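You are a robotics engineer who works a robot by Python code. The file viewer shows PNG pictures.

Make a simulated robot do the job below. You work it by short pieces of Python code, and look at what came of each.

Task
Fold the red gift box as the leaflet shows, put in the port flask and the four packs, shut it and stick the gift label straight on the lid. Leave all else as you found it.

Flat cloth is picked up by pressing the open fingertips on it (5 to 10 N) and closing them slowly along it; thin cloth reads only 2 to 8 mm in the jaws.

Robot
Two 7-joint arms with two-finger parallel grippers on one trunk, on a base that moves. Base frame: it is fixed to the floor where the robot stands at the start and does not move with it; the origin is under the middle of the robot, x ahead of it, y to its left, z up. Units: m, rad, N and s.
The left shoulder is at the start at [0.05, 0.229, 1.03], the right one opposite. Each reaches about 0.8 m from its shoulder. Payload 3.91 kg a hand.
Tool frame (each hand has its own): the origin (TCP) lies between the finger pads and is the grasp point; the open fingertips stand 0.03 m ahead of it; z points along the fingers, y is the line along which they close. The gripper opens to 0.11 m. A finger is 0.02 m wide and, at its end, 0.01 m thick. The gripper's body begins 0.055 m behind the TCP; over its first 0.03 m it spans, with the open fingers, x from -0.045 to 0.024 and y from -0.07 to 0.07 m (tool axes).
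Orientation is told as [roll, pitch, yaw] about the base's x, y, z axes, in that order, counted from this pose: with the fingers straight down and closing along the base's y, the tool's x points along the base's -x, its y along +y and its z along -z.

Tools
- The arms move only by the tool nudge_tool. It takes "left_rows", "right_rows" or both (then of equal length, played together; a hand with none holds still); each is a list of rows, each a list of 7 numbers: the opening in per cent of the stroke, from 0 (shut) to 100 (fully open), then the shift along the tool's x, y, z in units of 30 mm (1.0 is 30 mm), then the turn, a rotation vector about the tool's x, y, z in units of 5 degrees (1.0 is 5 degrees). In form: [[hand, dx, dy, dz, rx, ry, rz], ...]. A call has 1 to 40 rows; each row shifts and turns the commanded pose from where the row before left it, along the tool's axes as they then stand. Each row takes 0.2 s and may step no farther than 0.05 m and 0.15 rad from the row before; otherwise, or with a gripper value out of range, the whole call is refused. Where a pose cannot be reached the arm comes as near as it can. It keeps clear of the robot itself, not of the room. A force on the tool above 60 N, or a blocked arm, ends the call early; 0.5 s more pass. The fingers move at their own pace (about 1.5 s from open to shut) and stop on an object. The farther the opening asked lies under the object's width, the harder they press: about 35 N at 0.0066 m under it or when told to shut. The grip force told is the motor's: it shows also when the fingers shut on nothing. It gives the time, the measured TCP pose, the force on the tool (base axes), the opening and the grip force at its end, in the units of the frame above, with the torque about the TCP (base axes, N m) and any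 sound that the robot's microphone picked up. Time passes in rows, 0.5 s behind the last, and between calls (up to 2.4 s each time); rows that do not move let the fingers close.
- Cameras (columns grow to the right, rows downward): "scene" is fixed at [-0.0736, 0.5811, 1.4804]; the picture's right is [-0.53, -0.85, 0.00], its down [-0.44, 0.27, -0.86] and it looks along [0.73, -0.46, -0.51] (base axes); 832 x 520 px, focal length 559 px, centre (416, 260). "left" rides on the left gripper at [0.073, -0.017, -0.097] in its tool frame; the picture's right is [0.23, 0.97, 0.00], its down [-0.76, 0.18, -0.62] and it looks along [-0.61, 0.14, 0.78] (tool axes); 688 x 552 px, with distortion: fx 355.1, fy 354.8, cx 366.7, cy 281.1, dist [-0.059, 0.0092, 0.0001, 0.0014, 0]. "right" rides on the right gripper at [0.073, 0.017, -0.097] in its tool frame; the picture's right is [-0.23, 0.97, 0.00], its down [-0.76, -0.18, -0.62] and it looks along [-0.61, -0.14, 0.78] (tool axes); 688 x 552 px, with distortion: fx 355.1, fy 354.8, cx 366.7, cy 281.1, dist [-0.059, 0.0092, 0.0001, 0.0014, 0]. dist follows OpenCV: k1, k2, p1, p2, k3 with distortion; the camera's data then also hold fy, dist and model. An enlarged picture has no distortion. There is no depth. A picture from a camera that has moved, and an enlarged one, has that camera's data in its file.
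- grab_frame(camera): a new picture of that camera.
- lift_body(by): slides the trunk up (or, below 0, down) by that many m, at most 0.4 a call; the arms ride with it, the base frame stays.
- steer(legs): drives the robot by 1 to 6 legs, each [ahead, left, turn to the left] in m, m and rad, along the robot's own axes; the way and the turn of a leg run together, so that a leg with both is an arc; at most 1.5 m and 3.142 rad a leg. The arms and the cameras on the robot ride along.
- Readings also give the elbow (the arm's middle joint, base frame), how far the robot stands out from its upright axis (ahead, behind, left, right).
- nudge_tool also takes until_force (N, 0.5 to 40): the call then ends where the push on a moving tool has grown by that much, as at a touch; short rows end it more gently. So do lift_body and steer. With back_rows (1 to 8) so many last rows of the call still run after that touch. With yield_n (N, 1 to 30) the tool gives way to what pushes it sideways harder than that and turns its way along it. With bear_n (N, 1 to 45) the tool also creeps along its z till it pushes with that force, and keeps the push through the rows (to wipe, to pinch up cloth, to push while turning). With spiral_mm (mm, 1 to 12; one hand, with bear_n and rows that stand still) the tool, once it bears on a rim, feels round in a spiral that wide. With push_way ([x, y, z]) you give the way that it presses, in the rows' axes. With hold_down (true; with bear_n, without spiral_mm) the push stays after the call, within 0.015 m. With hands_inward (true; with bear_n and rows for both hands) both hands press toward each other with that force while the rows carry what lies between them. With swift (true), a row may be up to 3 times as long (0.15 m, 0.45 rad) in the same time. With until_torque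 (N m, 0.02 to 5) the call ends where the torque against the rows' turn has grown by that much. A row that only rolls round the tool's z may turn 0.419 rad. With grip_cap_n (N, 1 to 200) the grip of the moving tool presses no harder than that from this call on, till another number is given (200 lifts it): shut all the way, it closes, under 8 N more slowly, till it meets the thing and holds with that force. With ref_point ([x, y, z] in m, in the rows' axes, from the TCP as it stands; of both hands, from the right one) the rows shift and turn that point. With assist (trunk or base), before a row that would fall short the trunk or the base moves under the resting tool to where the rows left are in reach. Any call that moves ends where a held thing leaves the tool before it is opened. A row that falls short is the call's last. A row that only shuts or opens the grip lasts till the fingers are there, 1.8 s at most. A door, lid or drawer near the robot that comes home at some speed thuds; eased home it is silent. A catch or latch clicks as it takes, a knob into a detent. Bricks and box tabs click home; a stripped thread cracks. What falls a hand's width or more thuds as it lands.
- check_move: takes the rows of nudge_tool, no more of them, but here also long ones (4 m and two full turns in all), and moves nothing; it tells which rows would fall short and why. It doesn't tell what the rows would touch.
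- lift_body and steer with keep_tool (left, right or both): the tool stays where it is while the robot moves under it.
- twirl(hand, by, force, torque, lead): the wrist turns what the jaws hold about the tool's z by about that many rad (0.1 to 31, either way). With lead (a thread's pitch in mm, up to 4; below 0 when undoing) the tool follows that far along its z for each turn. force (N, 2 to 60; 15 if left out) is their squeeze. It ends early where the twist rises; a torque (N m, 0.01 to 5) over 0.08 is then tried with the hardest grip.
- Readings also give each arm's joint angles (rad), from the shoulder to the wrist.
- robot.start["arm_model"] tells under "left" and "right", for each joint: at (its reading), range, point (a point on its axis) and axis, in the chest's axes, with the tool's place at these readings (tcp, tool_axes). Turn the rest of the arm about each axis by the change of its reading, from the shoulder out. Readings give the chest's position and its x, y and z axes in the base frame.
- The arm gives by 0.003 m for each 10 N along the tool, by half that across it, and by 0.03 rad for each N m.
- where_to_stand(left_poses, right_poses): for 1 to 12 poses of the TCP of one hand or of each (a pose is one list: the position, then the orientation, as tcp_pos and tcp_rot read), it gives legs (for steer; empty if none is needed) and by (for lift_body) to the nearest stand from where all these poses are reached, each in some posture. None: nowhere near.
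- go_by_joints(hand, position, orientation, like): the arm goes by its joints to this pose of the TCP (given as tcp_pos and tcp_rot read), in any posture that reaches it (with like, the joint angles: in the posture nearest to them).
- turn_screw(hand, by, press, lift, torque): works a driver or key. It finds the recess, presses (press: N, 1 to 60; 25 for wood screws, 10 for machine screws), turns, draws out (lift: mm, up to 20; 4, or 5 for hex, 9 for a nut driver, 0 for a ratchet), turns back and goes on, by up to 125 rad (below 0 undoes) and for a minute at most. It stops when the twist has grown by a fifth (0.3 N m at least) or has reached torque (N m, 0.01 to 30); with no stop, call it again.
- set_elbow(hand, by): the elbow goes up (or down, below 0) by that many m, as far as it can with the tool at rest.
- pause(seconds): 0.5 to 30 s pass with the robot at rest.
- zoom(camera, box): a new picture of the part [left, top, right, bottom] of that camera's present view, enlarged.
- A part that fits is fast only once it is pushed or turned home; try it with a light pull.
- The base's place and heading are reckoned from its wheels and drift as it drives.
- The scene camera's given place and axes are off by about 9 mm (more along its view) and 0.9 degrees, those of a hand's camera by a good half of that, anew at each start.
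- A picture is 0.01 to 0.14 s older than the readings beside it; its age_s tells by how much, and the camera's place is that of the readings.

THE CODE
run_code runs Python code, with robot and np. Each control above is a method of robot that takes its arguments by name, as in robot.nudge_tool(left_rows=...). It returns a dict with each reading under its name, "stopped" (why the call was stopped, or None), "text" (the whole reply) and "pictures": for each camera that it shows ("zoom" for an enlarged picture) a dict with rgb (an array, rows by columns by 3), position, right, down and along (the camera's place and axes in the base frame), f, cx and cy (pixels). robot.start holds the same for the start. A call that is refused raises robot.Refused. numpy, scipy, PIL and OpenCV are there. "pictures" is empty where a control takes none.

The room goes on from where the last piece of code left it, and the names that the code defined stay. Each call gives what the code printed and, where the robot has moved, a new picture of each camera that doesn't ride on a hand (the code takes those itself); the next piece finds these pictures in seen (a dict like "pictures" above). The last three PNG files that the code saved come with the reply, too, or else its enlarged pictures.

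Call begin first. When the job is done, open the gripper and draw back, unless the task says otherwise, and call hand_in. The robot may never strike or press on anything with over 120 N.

Request:
begin()

```text
The code runs in /workdir/runs/start0.
time_s: 0.0
left_tcp_pos: [0.388, 0.3527, 0.9195]
left_tcp_rot: [0.0, 0.001, -0.002]
left_force: [0.7, 0.4, -0.1]
left_torque: [-0.01, 0.04, 0.06]
left_finger_gap: 0.1103
left_finger_force: 0.1
left_joint angles: [1.297, 1.264, -0.984, 1.976, -1.517, 1.902, -2.443]
left_elbow: [0.1577, 0.5234, 1.0121]
right_tcp_pos: [0.3186, -0.3917, 0.9165]
right_tcp_rot: [0.001, 0.001, 0.0]
right_force: [-0.7, 0.2, -0.5]
right_torque: [0.04, 0.02, -0.01]
right_finger_gap: 0.1098
right_finger_force: 0.0
right_joint angles: [0.211, 1.897, -0.12, 2.159, 1.892, -1.478, 0.518]
right_elbow: [0.0498, -0.5241, 1.1274]
trunk travel left (down, up): [-0.25, 0.253]
robot x, y, heading: [0.0047, -0.0002, -0.001]
stands out: [0.437, 0.295, 0.587, 0.594]
chest position: [0.0001, -0.0006, 1.0299]
chest axes: [[1.0, 0.0, 0.0], [0.0, 1.0, 0.0], [0.0, 0.0, 1.0]]
at 0 s; pictures: scene
```

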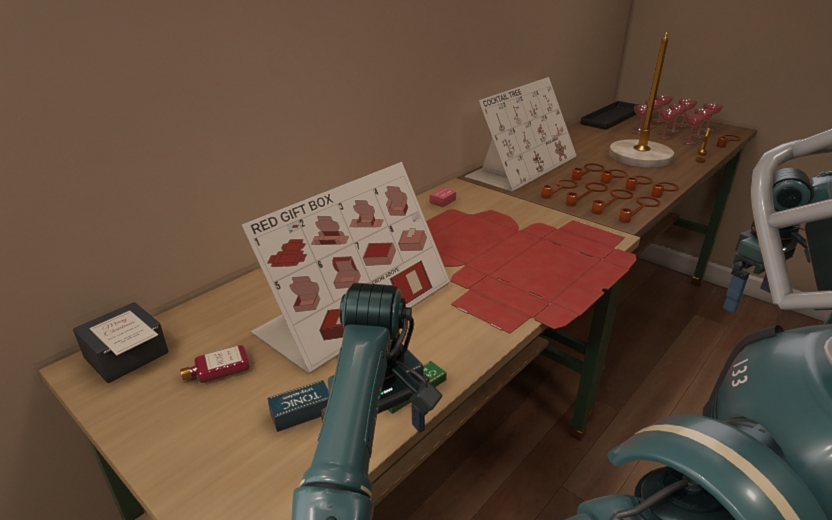

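```python
from PIL import Image
import numpy as np
def save(p,name):
    Image.fromarray(np.asarray(p['rgb']).astype(np.uint8)).save(name)
r=robot.zoom(camera='scene',box=[230,150,470,380]); save(r['pictures']['zoom'],'z1.png')
print(r['text'])
l=robot.grab_frame(camera='left'); save(l['pictures']['left'],'l.png')
rr=robot.grab_frame(camera='right'); save(rr['pictures']['right'],'r.png')
print(robot.start.keys())
print({k:v for k,v in l['pictures']['left'].items() if k!='rgb'})
print(robot.start['arm_model'])
```

```text
2.26 times; it has an f, cx and cy of its own
dict_keys(['stopped', 'text', 'time_s', 'left_tcp_pos', 'left_tcp_rot', 'left_force', 'left_torque', 'left_finger_gap', 'left_finger_force', 'left_joint angles', 'left_elbow', 'right_tcp_pos', 'right_tcp_rot', 'right_force', 'right_torque', 'right_finger_gap', 'right_finger_force', 'right_joint angles', 'right_elbow', 'trunk travel left (down, up)', 'robot x, y, heading', 'stands out', 'chest position', 'chest axes', 'pictures', 'arm_model'])
{'position': array([0.3167, 0.3366, 1.0182]), 'right': array([-2.282e-01,  9.736e-01, -3.000e-04]), 'down': array([0.7616, 0.1787, 0.6229]), 'along': array([ 0.6065,  0.142 , -0.7823]), 'f': 355.1, 'cx': 366.7, 'cy': 281.1, 'fy': 354.8, 'dist': array([-0.059 ,  0.0092,  0.0001,  0.0014,  0.    ]), 'model': 'radial', 'age_s': 0.048}
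{'left': {'at': [1.29748, 1.26344, -0.98402, 1.97624, -1.51669, 1.90189, -2.44329], 'range': [[-1.15192, 2.96706], [-0.40143, 2.56563], [-2.56563, 2.56563], [0.03491, 2.51327], [-2.86234, 2.86234], [-2.00713, 2.00713], [-3.00197, 3.00197]], 'point': [[0.05, 0.1646, 0.0], [0.05, 0.229, 0.0], [0.0771, 0.3176, -0.0076], [0.1586, 0.5194, -0.0189], [0.2407, 0.4767, 0.0133], [0.3886, 0.3527, 0.0796], [0.3885, 0.3527, 0.0246]], 'axis': [[0.0, -1.0, 0.0], [0.2699, 0.0, 0.9629], [-0.2913, -0.9532, 0.0816], [0.2834, -0.1675, -0.9443], [-0.7247, 0.6074, -0.3252], [0.6424, 0.7663, -0.0004], [0.0001, 0.0004, 1.0]], 'slides': [False, False, False, False, False, False, False], 'tcp': [0.3885, 0.3527, -0.1104], 'tool_axes': [[-1.0, -0.0006, 0.0001], [-0.0006, 1.0, -0.0004], [-0.0001, -0.0004, -1.0]]}, 'right': {'at': [0.21188, 1.8963, -0.12025, 2.15862, 1.89194, -1.47847, 0.51854], 'range': [[-1.15192, 2.96706], [-0.40143, 2.56563], [-2.56563, 2.56563], [0.03491, 2.51327], [-2.86234, 2.86234], [-2.00713, 2.00713], [-3.00197, 3.00197]], 'point': [[0.05, -0.1646, 0.0], [0.05, -0.229, 0.0], [0.0437, -0.3171, 0.0291], [0.049, -0.5235, 0.0989], [0.142, -0.4923, 0.0963], [0.3184, -0.3916, 0.0775], [0.3184, -0.3916, 0.0225]], 'axis': [[0.0, -1.0, 0.0], [-0.9776, 0.0, -0.2103], [-0.0672, -0.9475, 0.3127], [-0.0804, 0.3175, 0.9448], [0.8648, 0.4935, -0.0922], [0.4956, -0.8685, 0.0], [-0.0001, 0.0, -1.0]], 'slides': [False, False, False, False, False, False, False], 'tcp': [0.3184, -0.3916, -0.1125], 'tool_axes': [[-1.0, 0.0, 0.0001], [0.0, 1.0, 0.0], [-0.0001, 0.0, -1.0]]}}
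at 0 s; pictures: z1.png, l.png, r.png
```

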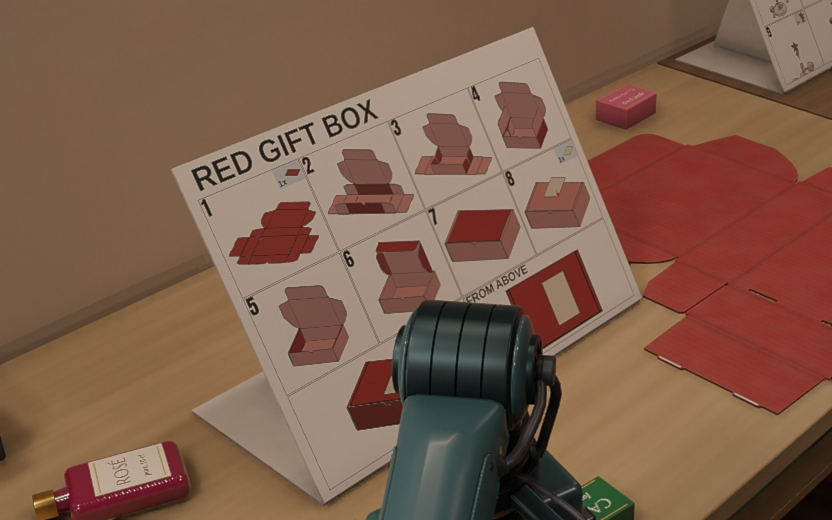

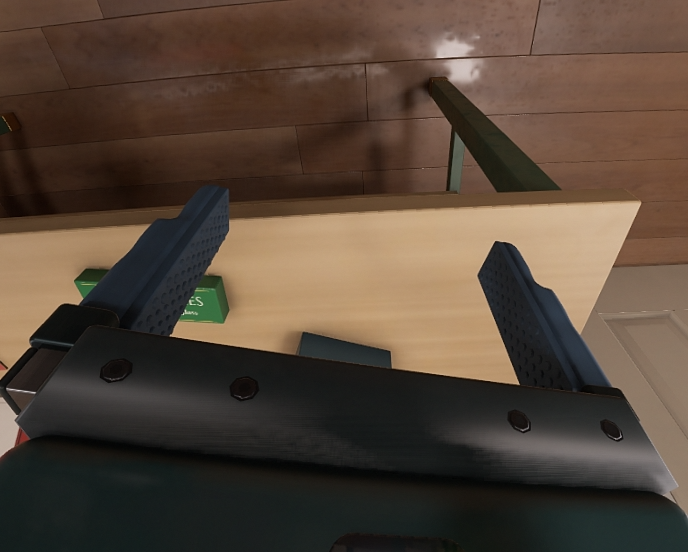

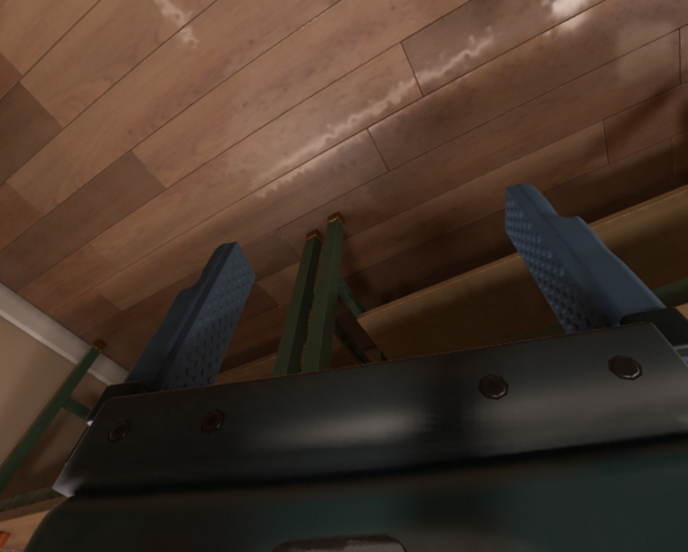

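```python
for i,b in enumerate([[250,205,350,285],[325,175,425,255],[270,245,380,325]]):
    r=robot.zoom(camera='scene',box=b); save(r['pictures']['zoom'],f'z{i}.png')
    print(r['text'])
```

```text
6.50 times; it has an f, cx and cy of its own
6.50 times; it has an f, cx and cy of its own
6.50 times; it has an f, cx and cy of its own
at 0 s; pictures: z0.png, z1.png, z2.png
```

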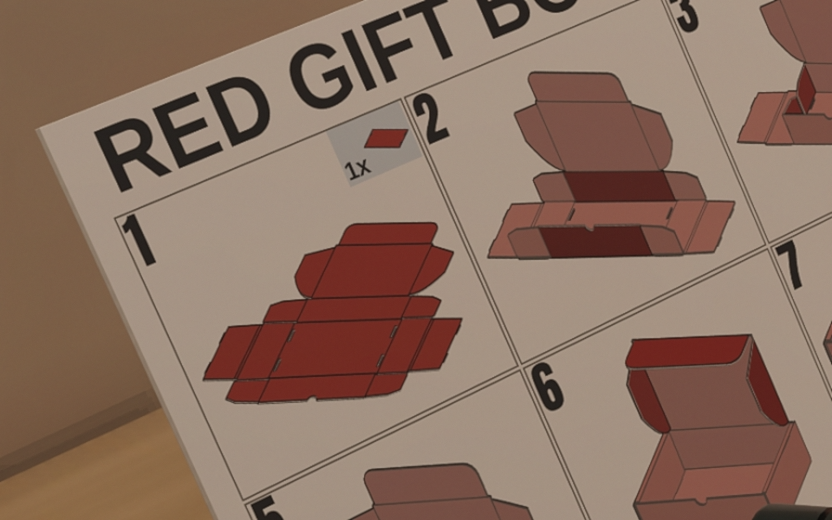

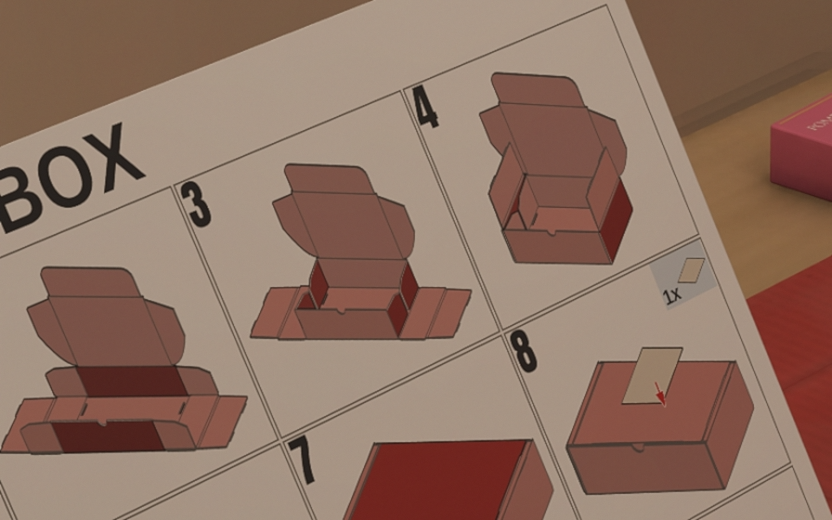

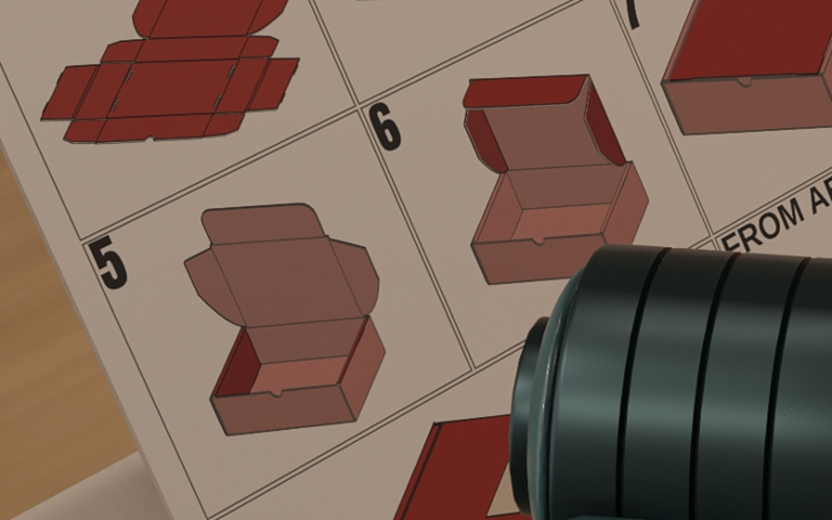

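```python
for i,b in enumerate([[415,180,655,340],[60,290,270,420],[250,340,460,450]]):
    r=robot.zoom(camera='scene',box=b); save(r['pictures']['zoom'],f'z{i}.png')
    print(r['text'])
S=robot.start['pictures']['scene']
print({k:v for k,v in S.items() if k!='rgb'})
```

```text
3.25 times; it has an f, cx and cy of its own
3.96 times; it has an f, cx and cy of its own
3.96 times; it has an f, cx and cy of its own
{'position': array([-0.0736,  0.5811,  1.4804]), 'right': array([-0.5329, -0.8462,  0.    ]), 'down': array([-0.4355,  0.2743, -0.8574]), 'along': array([ 0.7255, -0.4569, -0.5147]), 'f': 558.9, 'cx': 416.0, 'cy': 260.0, 'age_s': 0.104}
at 0 s; pictures: z0.png, z1.png, z2.png
```

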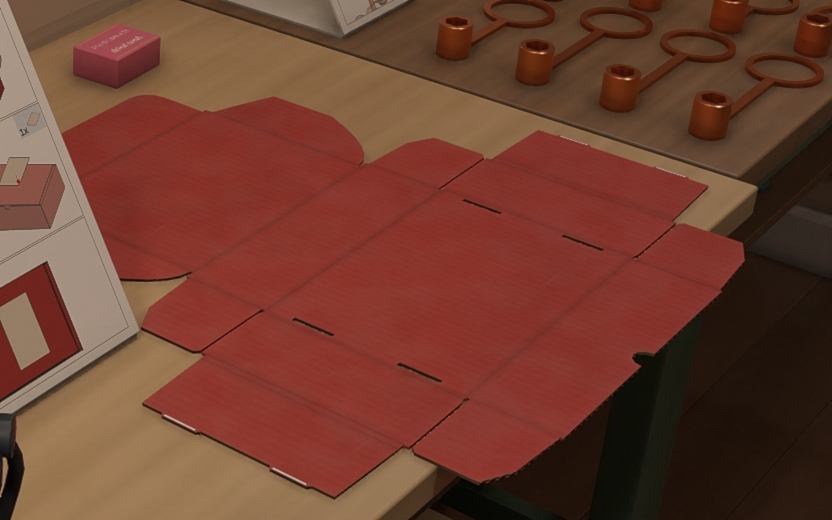

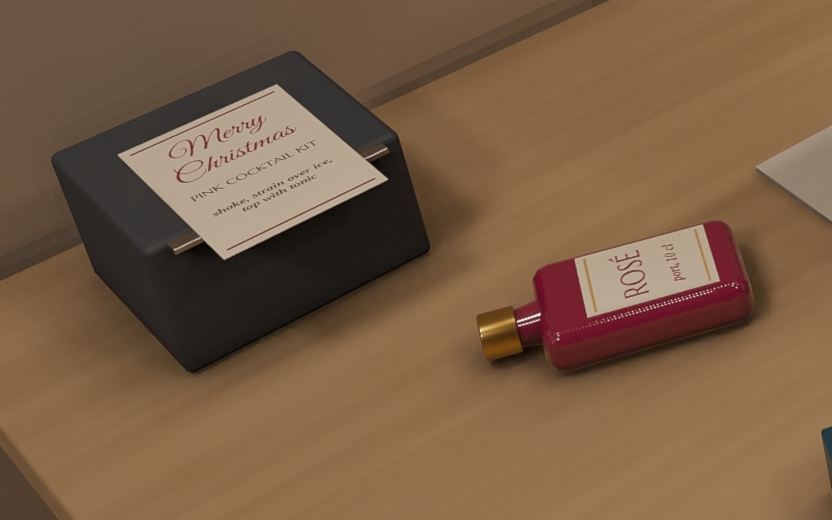

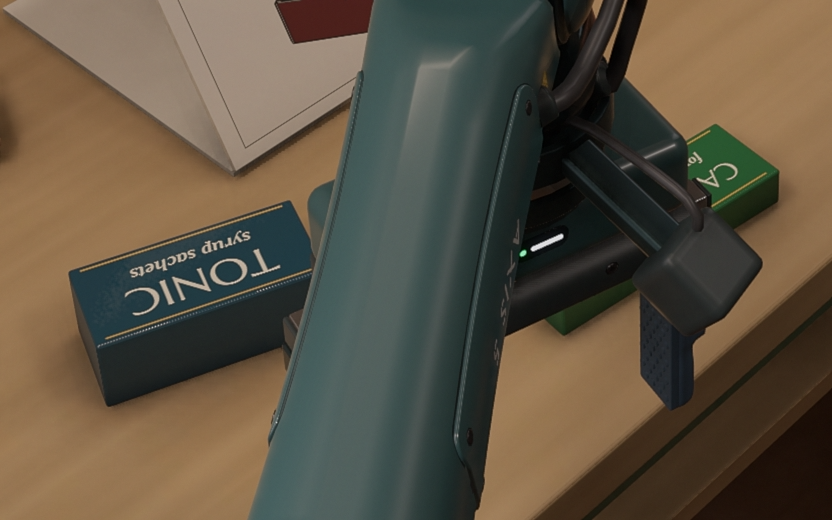

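```python
import cv2
from scipy.spatial.transform import Rotation as Rot
np.set_printoptions(precision=4,suppress=True)
R0=np.diag([-1.,1,-1])
def rpy2R(r): return Rot.from_euler('xyz',r).as_matrix()@R0
def R2rpy(R): return Rot.from_matrix(R@R0.T).as_euler('xyz')
def ray(p,u,v):
    if 'dist' in p and p.get('dist') is not None:
        K=np.array([[p['f'],0,p['cx']],[0,p.get('fy',p['f']),p['cy']],[0,0,1]])
        x,y=cv2.undistortPoints(np.array([[[u,v]]],float),K,np.array(p['dist'],float))[0,0]
    else:
        x=(u-p['cx'])/p['f']; y=(v-p['cy'])/p['f']
    d=x*np.array(p['right'])+y*np.array(p['down'])+np.array(p['along'])
    return np.array(p['position']),d/np.linalg.norm(d)
def onz(p,u,v,z):
    o,d=ray(p,u,v); return o+d*(z-o[2])/d[2]
def onplane(p,u,v,pt,n):
    o,d=ray(p,u,v); n=np.array(n,float); return o+d*((np.array(pt)-o)@n)/(d@n)
def proj(p,X):
    X=np.atleast_2d(X)-np.array(p['position'])
    x=X@p['right'];y=X@p['down'];z=X@p['along']
    x=x/z;y=y/z
    if 'dist' in p and p.get('dist') is not None:
        k1,k2,p1,p2,k3=p['dist']; r2=x*x+y*y; s=1+k1*r2+k2*r2*r2+k3*r2**3
        x,y=x*s+2*p1*x*y+p2*(r2+2*x*x), y*s+p1*(r2+2*y*y)+2*p2*x*y
    return np.c_[x*p['f']+p['cx'],y*p.get('fy',p['f'])+p['cy']]
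def tri(*obs):
    A=np.zeros((3,3));b=np.zeros(3);rs=[]
    for p,u,v in obs:
        o,d=ray(p,u,v);M=np.eye(3)-np.outer(d,d);A+=M;b+=M@o;rs.append((o,M))
    X=np.linalg.solve(A,b)
    return X,[round(float(np.linalg.norm(M@(X-o))),4) for o,M in rs]
L0=l['pictures']['left']
Z2=r['pictures']['zoom']
print(tri((L0,76,282),(Z2,778,171)), tri((L0,87,268),(Z2,778,197)))
for z in (0.72,0.75,0.78):
    print(z,onz(L0,640,201,z),onz(L0,0,233,z),onz(S,39,370,z),onz(S,639,237,z),onz(S,540,322,z))
```

```text
(array([0.5492, 0.1299, 0.7852]), [0.0062, 0.0062]) (array([0.5656, 0.1154, 0.749 ]), [0.005, 0.005])
0.72 [0.396  0.6177 0.72  ] [0.5725 0.0092 0.72  ] [1.0382 0.7679 0.72  ] [ 0.7683 -0.697   0.72  ] [ 0.6234 -0.1848  0.72  ]
0.75 [0.388  0.5894 0.75  ] [0.5467 0.0421 0.75  ] [0.9943 0.7605 0.75  ] [ 0.7351 -0.6466  0.75  ] [ 0.5959 -0.1546  0.75  ]
0.78 [0.38   0.5612 0.78  ] [0.521  0.0751 0.78  ] [0.9504 0.7531 0.78  ] [ 0.7019 -0.5962  0.78  ] [ 0.5684 -0.1244  0.78  ]
at 0 s; pictures: none, as the robot has not moved
```

```python
ST=dict(robot.start)
GR={'left':100,'right':100}
def upd(r):
    for k,v in r.items():
        if k not in('pictures',): ST[k]=v
    return r
def pose(h): return np.array(ST[h+'_tcp_pos'],float),rpy2R(ST[h+'_tcp_rot'])
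def show(r=None,hands=('left','right')):
    r=r or ST
    print('t',r.get('time_s'),'stopped:',r.get('stopped'))
    for h in hands:
        print(' ',h,'p',np.array(r[h+'_tcp_pos']),'rpy',np.round(np.degrees(r[h+'_tcp_rot']),1),'F',r[h+'_force'],'T',r[h+'_torque'],'gap',r[h+'_finger_gap'],'gf',r[h+'_finger_force'])
    ex=[x for x in r['text'].split('\n') if not any(x.startswith(s) for s in('time_s','left_','right_','trunk travel','robot x','stands out','chest'))]
    if ex: print('  ##',' | '.join(ex))
def path_rows(p,R,wps,g,step=0.03,astep=0.12,ref=None):
    """wps: list of (p,R[,g]); returns rows"""
    rows=[]
    for w in wps:
        p1,R1=np.array(w[0],float),w[1]
        if R1 is None: R1=R
        if len(w)>2 and w[2] is not None: g=w[2]
        rv=Rot.from_matrix(R.T@R1).as_rotvec()
        n=max(1,int(np.ceil(max(np.linalg.norm(p1-p)/step,np.linalg.norm(rv)/astep)-1e-6)))
        dp=(p1-p)/n
        for i in range(n):
            rows.append([float(g)]+list(R.T@dp/0.03)+list(np.degrees(rv/n)/5))
            R=R@Rot.from_rotvec(rv/n).as_matrix()
        p=p1
    return [[float(x) for x in r] for r in rows]
def mv(h,wps,g=None,step=0.03,astep=0.12,quiet=False,tail=0,**kw):
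    if g is not None: GR[h]=g
    p,R=pose(h)
    rows=path_rows(p,R,wps,GR[h],step,astep)
    GR[h]=rows[-1][0]
    rows+= [[GR[h],0,0,0,0,0,0]]*tail
    while rows:
        r=upd(robot.nudge_tool(**{h+'_rows':rows[:40]},**kw)); rows=rows[40:]
        if r['stopped']: break
    if not quiet or r['stopped']: show(r,(h,))
    return r
def grip(h,g,**kw):
    GR[h]=g
    r=upd(robot.nudge_tool(**{h+'_rows':[[g,0,0,0,0,0,0]]},**kw)); show(r,(h,)); return r
def chk(h,wps):
    p,R=pose(h)
    rows=path_rows(p,R,wps,GR[h],10,10)
    r=robot.check_move(**{h+'_rows':rows}); print(r['text']); return r
def grab(c,name=None,flip=False):
    p=robot.grab_frame(camera=c)['pictures'][c]
    if name: save(p,name)
    return p
def zm(c,box,name=None):
    p=robot.zoom(camera=c,box=[int(b) for b in box])['pictures']['zoom']
    if name: save(p,name)
    return p
def D(r=0,p=0,y=0): return rpy2R(np.radians([r,p,y]))
r=upd(robot.lift_body(by=0.2)); print(r['text'])
```

```text
time_s: 3.0
left_tcp_pos: [0.3885, 0.3527, 1.1188]
left_tcp_rot: [0.0, 0.001, -0.002]
left_force: [-0.3, 0.6, 0.3]
left_torque: [0.0, 0.0, -0.02]
left_finger_gap: 0.1103
left_finger_force: 0.1
left_joint angles: [1.307, 1.265, -0.993, 1.976, -1.513, 1.901, -2.443]
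left_elbow: [0.1586, 0.5193, 1.2107]
right_tcp_pos: [0.3182, -0.3904, 1.1176]
right_tcp_rot: [0.001, 0.003, 0.0]
right_force: [0.1, 1.1, -0.5]
right_torque: [-0.02, 0.0, 0.01]
right_finger_gap: 0.1098
right_finger_force: 0.1
right_joint angles: [0.209, 1.899, -0.119, 2.159, 1.895, -1.477, 0.518]
right_elbow: [0.0485, -0.5219, 1.3308]
trunk travel left (down, up): [-0.45, 0.053]
robot x, y, heading: [0.0047, -0.0002, -0.001]
stands out: [0.436, 0.295, 0.588, 0.594]
chest position: [-0.0005, -0.0005, 1.2296]
chest axes: [[1.0, 0.0, 0.0], [0.0, 1.0, 0.0], [0.0, 0.0, 1.0]]
at 3 s; pictures: scene
```

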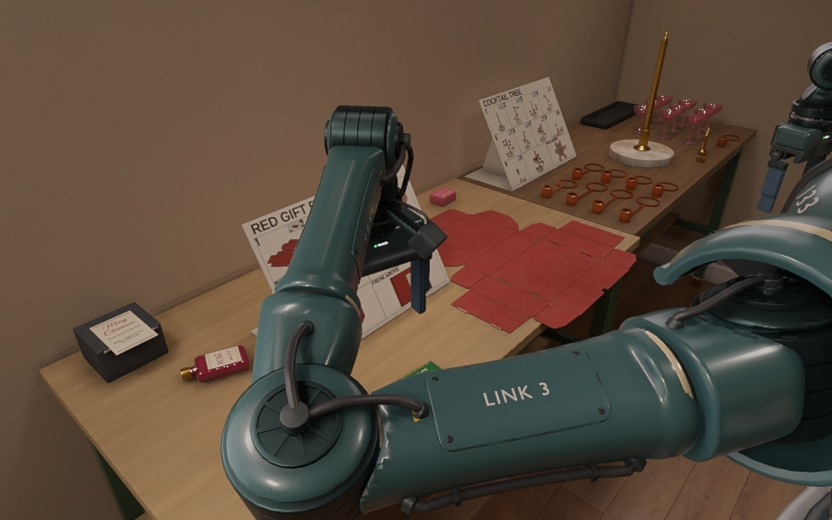

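```python
r=mv('left',[([0.42,0.2,1.13],D(0,-25,10))])
def saveflip(p,name): Image.fromarray(np.asarray(p['rgb']).astype(np.uint8)[::-1,::-1]).save(name)
L1=grab('left','l.png')
```

```text
t 4.6 stopped: None
  left p [0.4221 0.2    1.1318] rpy [ -0.2 -25.2  10.5] F [0.5, -0.7, 0.2] T [0.0, 0.02, -0.01] gap 0.1103 gf 0.0
  ## left joints allow a turn about the tool's z of: [1.222, -4.712]
at 5 s; pictures: scene, l.png
```

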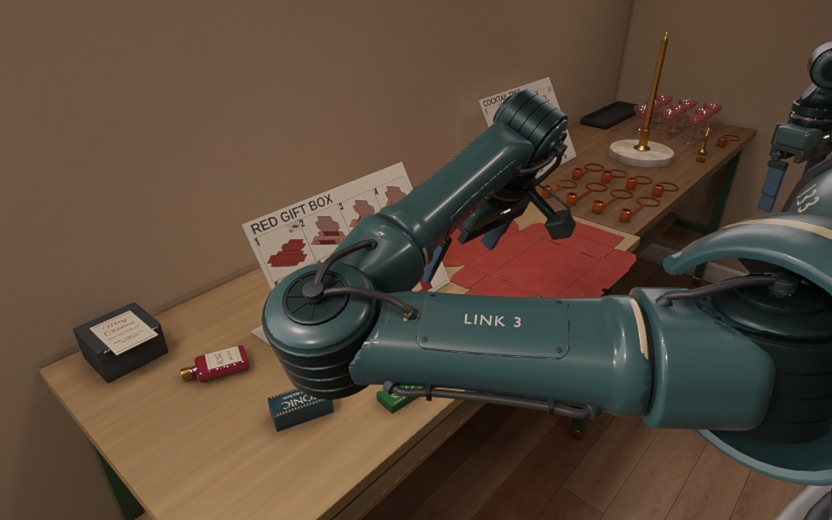

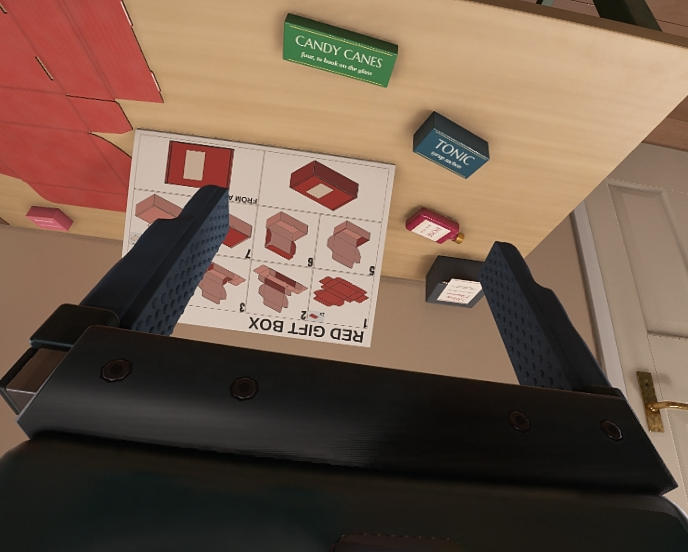

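```python
r=mv('left',[([0.50,0.09,1.06],D(0,-28,5))])
L2=grab('left'); saveflip(L2,'l.png')
```

```text
t 6.3 stopped: None
  left p [0.4966 0.089  1.0607] rpy [ -0.1 -27.8   4.7] F [0.1, 0.6, 0.4] T [0.0, -0.01, 0.01] gap 0.1103 gf 0.2
  ## left joints allow a turn about the tool's z of: [1.396, -5.061]
at 6 s; pictures: scene, l.png
```

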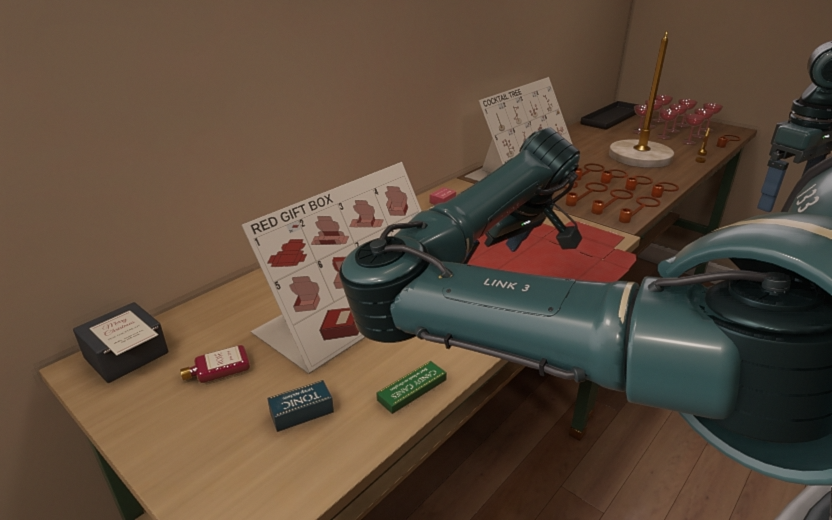

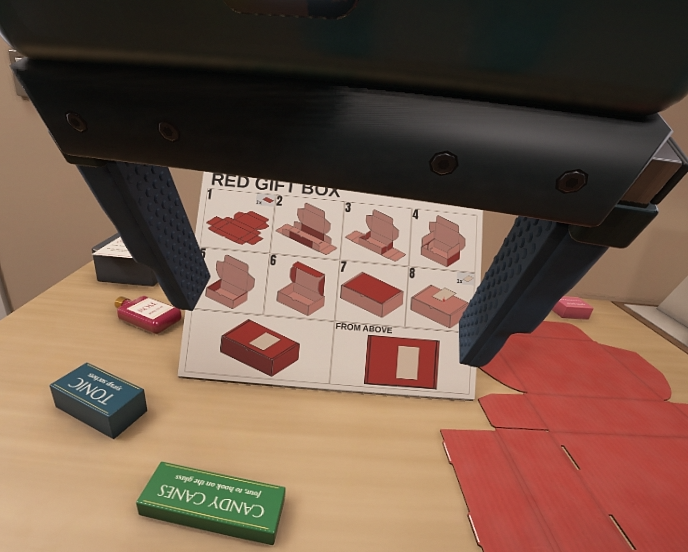

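```python
def zf(c,box,name):
    # box in flipped coordinates
    W,H=688,552
    p=zm(c,[W-box[2],H-box[3],W-box[0],H-box[1]]); saveflip(p,name); return p
za=zf('left',[195,180,345,320],'z0.png')
zb=zf('left',[335,195,485,335],'z1.png')
zc=zf('left',[200,300,480,405],'z2.png')
```

```text
at 6 s; pictures: z0.png, z1.png, z2.png
```

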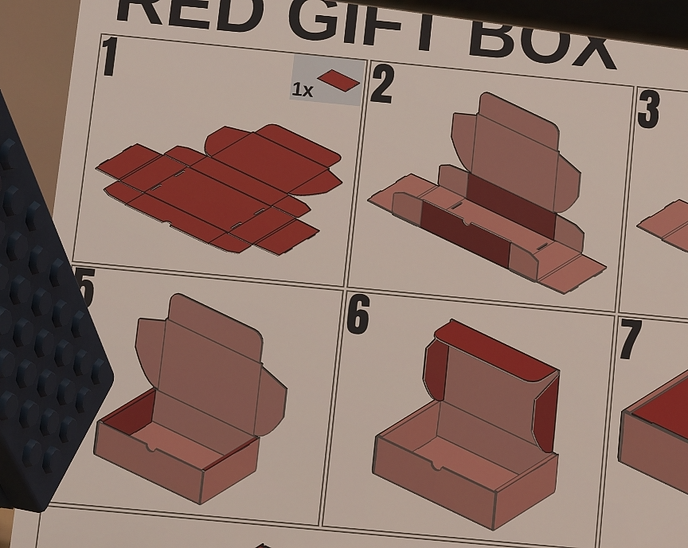

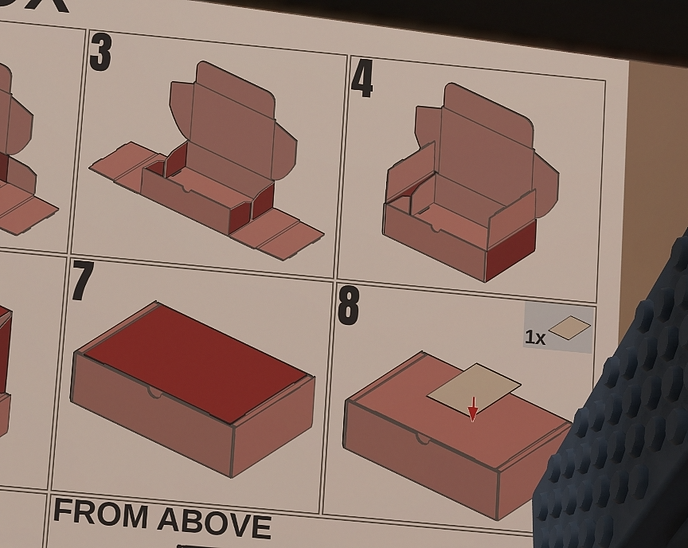

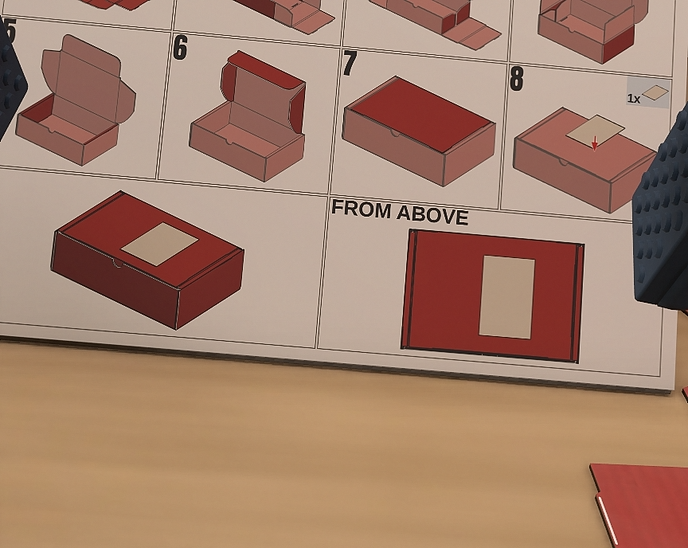

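```python
r=mv('left',[([0.40,0.25,1.12],D(0,-10,0))])
r=mv('right',[([0.58,-0.40,1.12],D(0,5,5))])
R1=grab('right'); saveflip(R1,'r.png')
r=mv('right',[([0.68,-0.33,1.15],D(0,-10,25))])
R2=grab('right'); saveflip(R2,'r2.png')
```

```text
t 8.1 stopped: None
  left p [0.4019 0.2504 1.1204] rpy [  0.1 -10.   -0.1] F [0.3, 0.2, -0.2] T [-0.01, 0.0, 0.0] gap 0.1103 gf 0.0
  ## left joints allow a turn about the tool's z of: [0.873, -5.061]
t 10.4 stopped: None
  right p [ 0.5797 -0.3968  1.1209] rpy [-0.2  5.2  4.8] F [0.6, 1.0, 0.9] T [0.0, 0.03, 0.0] gap 0.1098 gf 0.1
  ## right joints allow a turn about the tool's z of: [2.967, -2.967]
t 11.1 stopped: None
  right p [ 0.5907 -0.3901  1.1257] rpy [-0.1  3.   7.5] F [-0.2, -0.1, -0.2] T [-0.01, -0.01, 0.03] gap 0.1098 gf 0.0
  ## right hand out of reach, approached as far as the arm can: row 1 (row 1: joint 1, 2 at its end (1 is at the shoulder); short by 0.01 m and 0.035 rad) | right joints allow a turn about the tool's z of: [2.967, -2.793]
at 11 s; pictures: scene, r.png, r2.png
```

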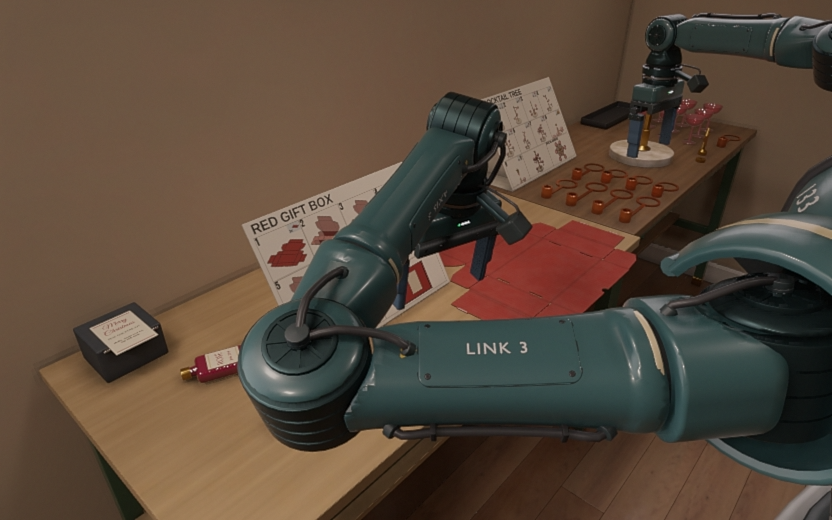

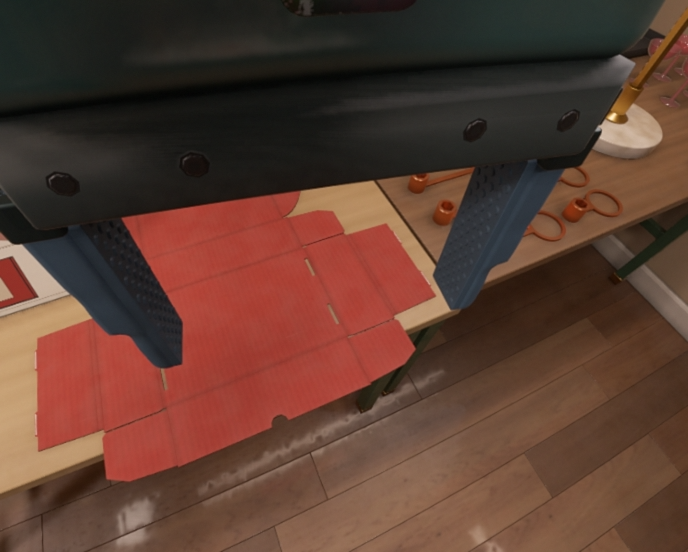

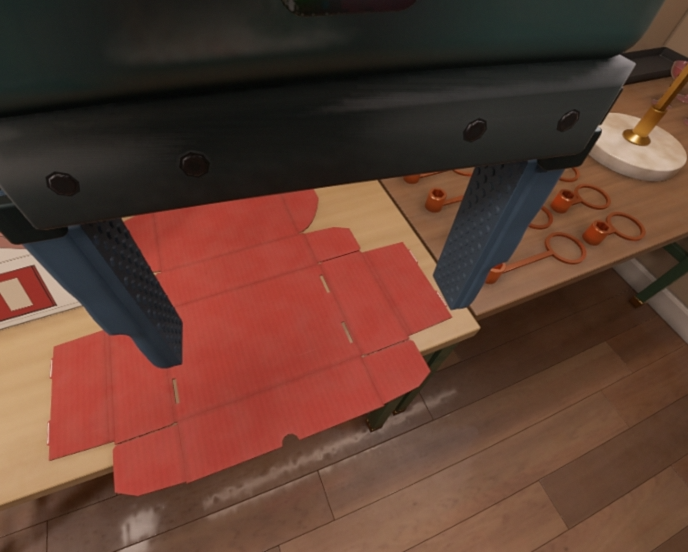

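```python
from PIL import ImageDraw
def ortho(p,org,yaw,ur,vr,z,res=0.001,grid=0.05,name=None):
    """top view: picture up = +u (yaw dir), left = +v"""
    eu=np.array([np.cos(yaw),np.sin(yaw),0]);ev=np.array([-np.sin(yaw),np.cos(yaw),0])
    us=np.arange(ur[1],ur[0],-res);vs=np.arange(vr[1],vr[0],-res)
    U,V=np.meshgrid(us,vs,indexing='ij')
    X=np.array([org[0],org[1],z])+U[...,None]*eu+V[...,None]*ev
    q=proj(p,X.reshape(-1,3)).reshape(U.shape+(2,)).astype(np.float32)
    im=cv2.remap(np.asarray(p['rgb']).astype(np.uint8),q[...,0],q[...,1],cv2.INTER_CUBIC)
    im=Image.fromarray(im);d=ImageDraw.Draw(im)
    if grid:
        for u in np.arange(np.ceil(ur[0]/grid)*grid,ur[1],grid):
            y=(ur[1]-u)/res
            d.text((2,y-5),f'{u:.2f}',fill=(255,255,0))
            for v in np.arange(np.ceil(vr[0]/grid)*grid,vr[1],grid):
                x=(vr[1]-v)/res
                d.line([x-3,y,x+3,y],fill=(0,255,255));d.line([x,y-3,x,y+3],fill=(0,255,255))
        for v in np.arange(np.ceil(vr[0]/grid)*grid,vr[1],grid):
            d.text(((vr[1]-v)/res-12,2),f'{v:.2f}',fill=(255,255,0))
    if name: im.save(name)
    return im
YAW=np.radians(15.7)
ortho(R2,(0,0),YAW,(0.42,1.1),(-0.95,-0.2),0.752,name='o1.png')
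ortho(S,(0,0),YAW,(0.42,1.25),(-0.95,0.55),0.752,res=0.0015,grid=0.1,name='o2.png');
```

```text
at 11 s; pictures: o1.png, o2.png
```

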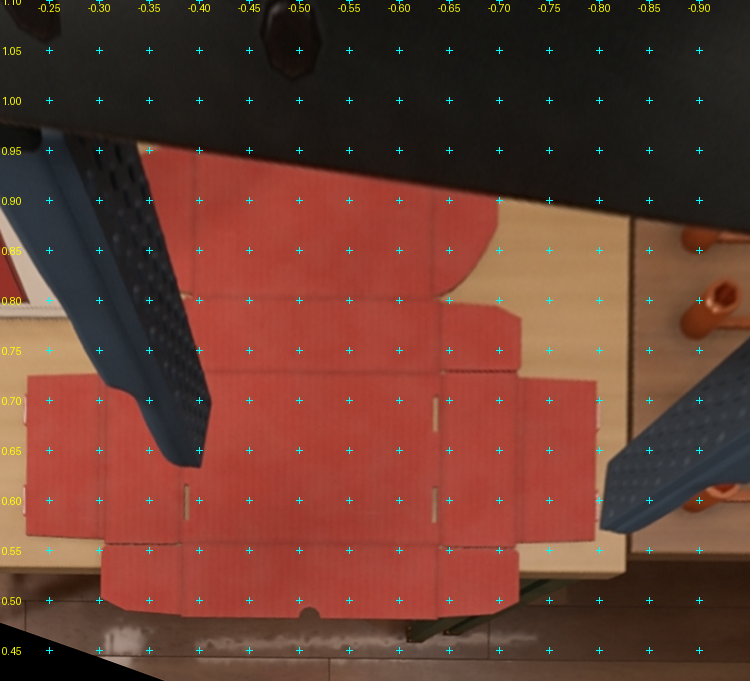

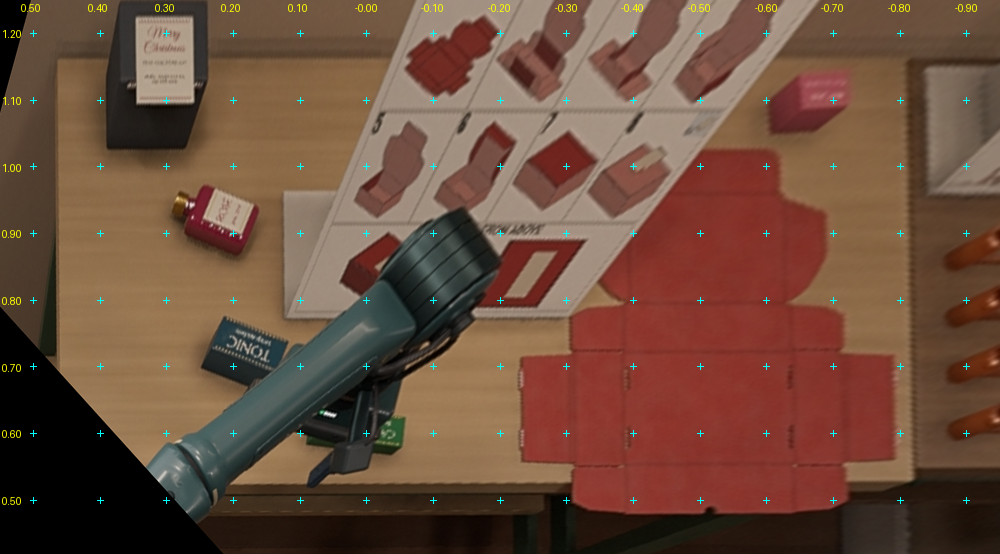

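```python
r=mv('right',[([0.40,-0.25,1.12],D(0,-10,0))])
r=upd(robot.steer(legs=[[0,0,0.275],[0.10,-0.51,0]])); print(r['text'])
La=grab('left'); saveflip(La,'l.png'); Ra=grab('right'); saveflip(Ra,'r.png')
```

```text
t 13.1 stopped: None
  right p [ 0.4015 -0.2526  1.1173] rpy [  0.3 -10.1   0.1] F [-0.5, 0.3, -0.1] T [0.0, 0.02, -0.01] gap 0.1098 gf 0.0
  ## right joints allow a turn about the tool's z of: [2.269, -4.014]
time_s: 18.9
left_tcp_pos: [0.557, -0.1234, 1.1197]
left_tcp_rot: [0.004, -0.173, 0.265]
left_force: [0.2, 0.1, 0.7]
left_torque: [-0.02, 0.02, -0.02]
left_finger_gap: 0.1103
left_finger_force: 0.0
left_joint angles: [1.424, 1.058, -1.122, 2.135, -1.616, 1.798, -2.107]
left_elbow: [0.3127, 0.0629, 1.2114]
right_tcp_pos: [0.687, -0.6063, 1.1182]
right_tcp_rot: [0.004, -0.171, 0.265]
right_force: [0.9, 0.1, -0.6]
right_torque: [-0.02, -0.02, -0.01]
right_finger_gap: 0.1098
right_finger_force: 0.0
right_joint angles: [-0.625, 2.199, 0.716, 2.14, 1.85, -1.194, 0.953]
right_elbow: [0.5236, -0.8793, 1.3755]
trunk travel left (down, up): [-0.449, 0.054]
robot x, y, heading: [0.2316, -0.4639, 0.265]
stands out: [0.437, 0.295, 0.558, 0.545]
chest position: [0.2332, -0.4675, 1.2283]
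chest axes: [[0.9654, 0.2609, -0.0005], [-0.2609, 0.9654, 0.0003], [0.0005, -0.0001, 1.0]]
at 19 s; pictures: scene, l.png, r.png
```

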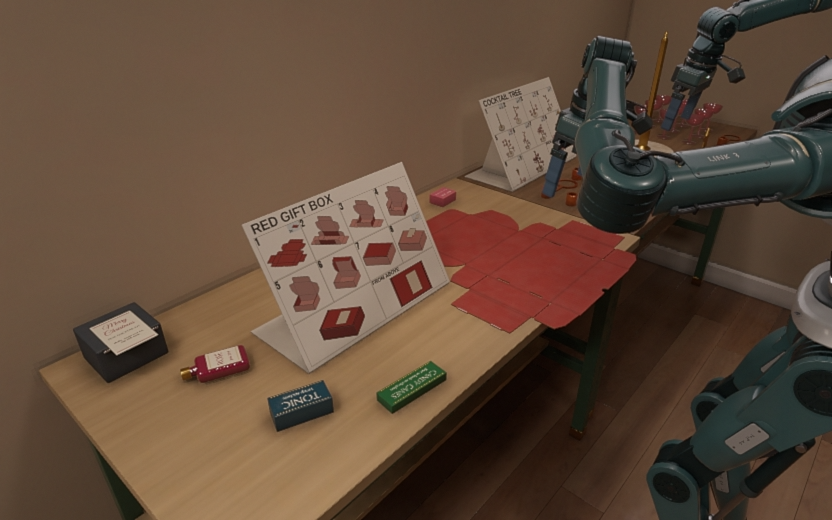

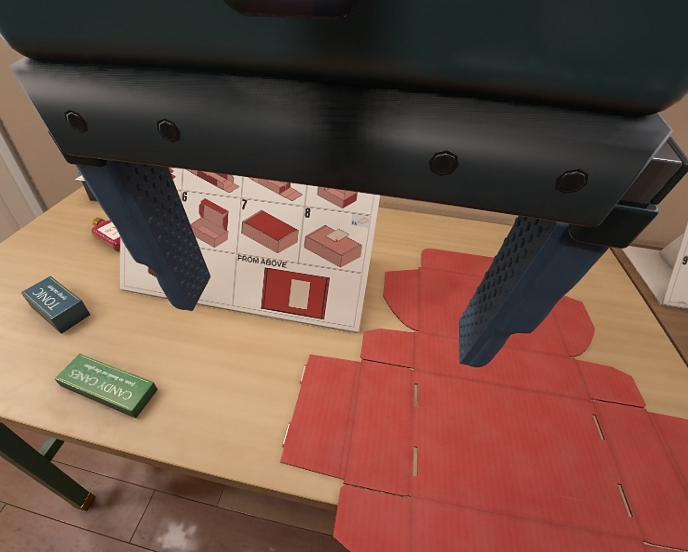

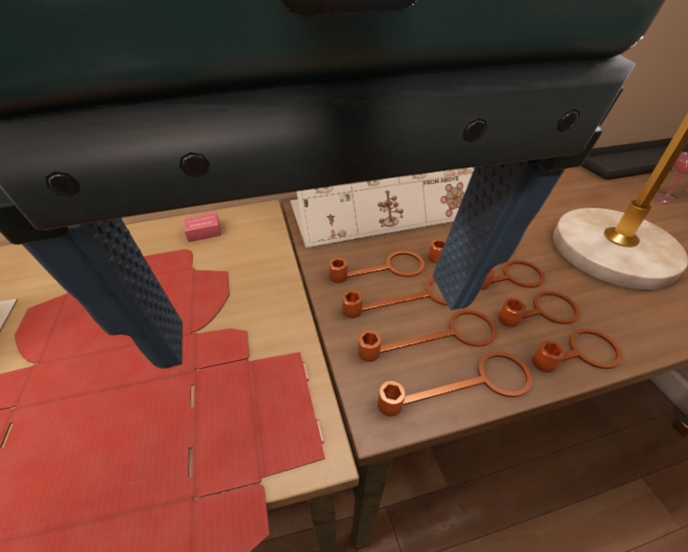

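```python
FR={'o':np.zeros(3),'yaw':YAW}
def Rz(a): return Rot.from_euler('z',a).as_matrix()
def T(u,v,z): return FR['o']+Rz(FR['yaw'])@np.array([u,v,z],float)
def iT(X): return Rz(FR['yaw']).T@(np.array(X,float)-FR['o'])
def DT(r=0,p=0,y=0): return Rz(FR['yaw'])@D(r,p,y)
def show(r=None,hands=('left','right')):
    r=r or ST
    print('t',r.get('time_s'),'stopped:',r.get('stopped'))
    Q=Rz(FR['yaw']).T
    for h in hands:
        R=Q@rpy2R(r[h+'_tcp_rot'])
        print(' ',h,'p',iT(r[h+'_tcp_pos']),'rpy',np.round(np.degrees(R2rpy(R)),1),'F',np.round(Q@r[h+'_force'],1),'T',np.round(Q@r[h+'_torque'],2),'gap',r[h+'_finger_gap'],'gf',r[h+'_finger_force'])
    ex=[x for x in r['text'].split('\n') if not any(x.startswith(s) for s in('time_s','left_','right_','trunk travel','robot x','stands out','chest')) and 'joints allow' not in x]
    if ex: print('  ##',' | '.join(ex))
r=mv('right',[(T(0.62,-0.62,1.10),DT(0,-25,35))])
Rb=grab('right'); saveflip(Rb,'r.png')
```

```text
t 20.8 stopped: None
  right p [ 0.6175 -0.6184  1.1003] rpy [  0.2 -25.   34.8] F [ 0.9  0.5 -1.2] T [ 0.01 -0.03 -0.03] gap 0.1098 gf 0.1
at 21 s; pictures: scene, r.png
```

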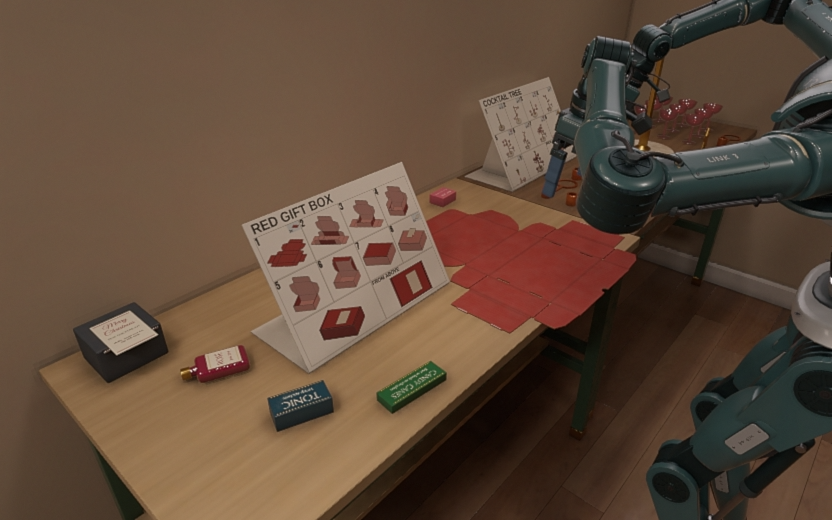

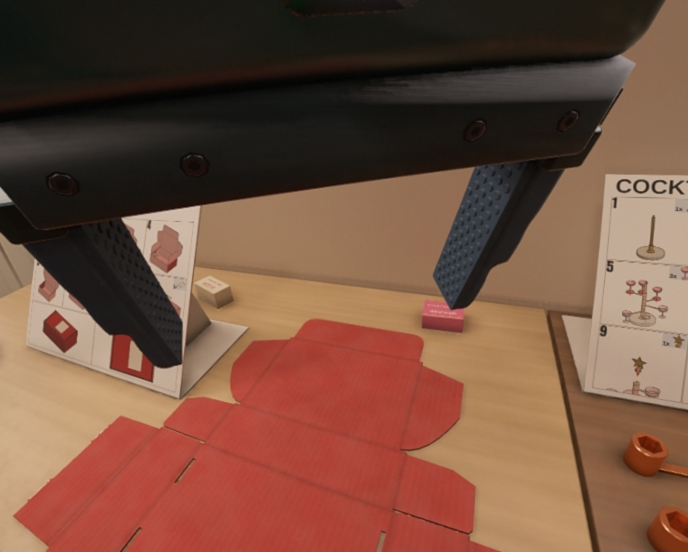

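```python
za=zf('right',[170,250,260,330],'z0.png')
zb=zf('right',[400,280,480,350],'z1.png')
def fl(u,v): return 687-u,551-v
print(iT(onz(Rb,*fl(213,290),0.78)), iT(onz(Rb,*fl(443,310),0.78)))
r=mv('right',[(T(0.50,-0.62,1.10),DT(0,35,10))])
Rc=grab('right'); saveflip(Rc,'r.png')
```

```text
[ 1.0424 -0.141   0.78  ] [ 1.0854 -0.6291  0.78  ]
t 21.6 stopped: None
  right p [ 0.5949 -0.6222  1.1   ] rpy [  1.8 -15.4  30.6] F [ 0.2 -0.1 -0.5] T [-0.01 -0.04 -0.03] gap 0.1098 gf 0.0
  ## right hand out of reach, approached as far as the arm can: row 2 (row 2: joint 1, 2 at its end (1 is at the shoulder); short by 0.003 m and 0.035 rad)
at 22 s; pictures: scene, z0.png, z1.png, r.png
```

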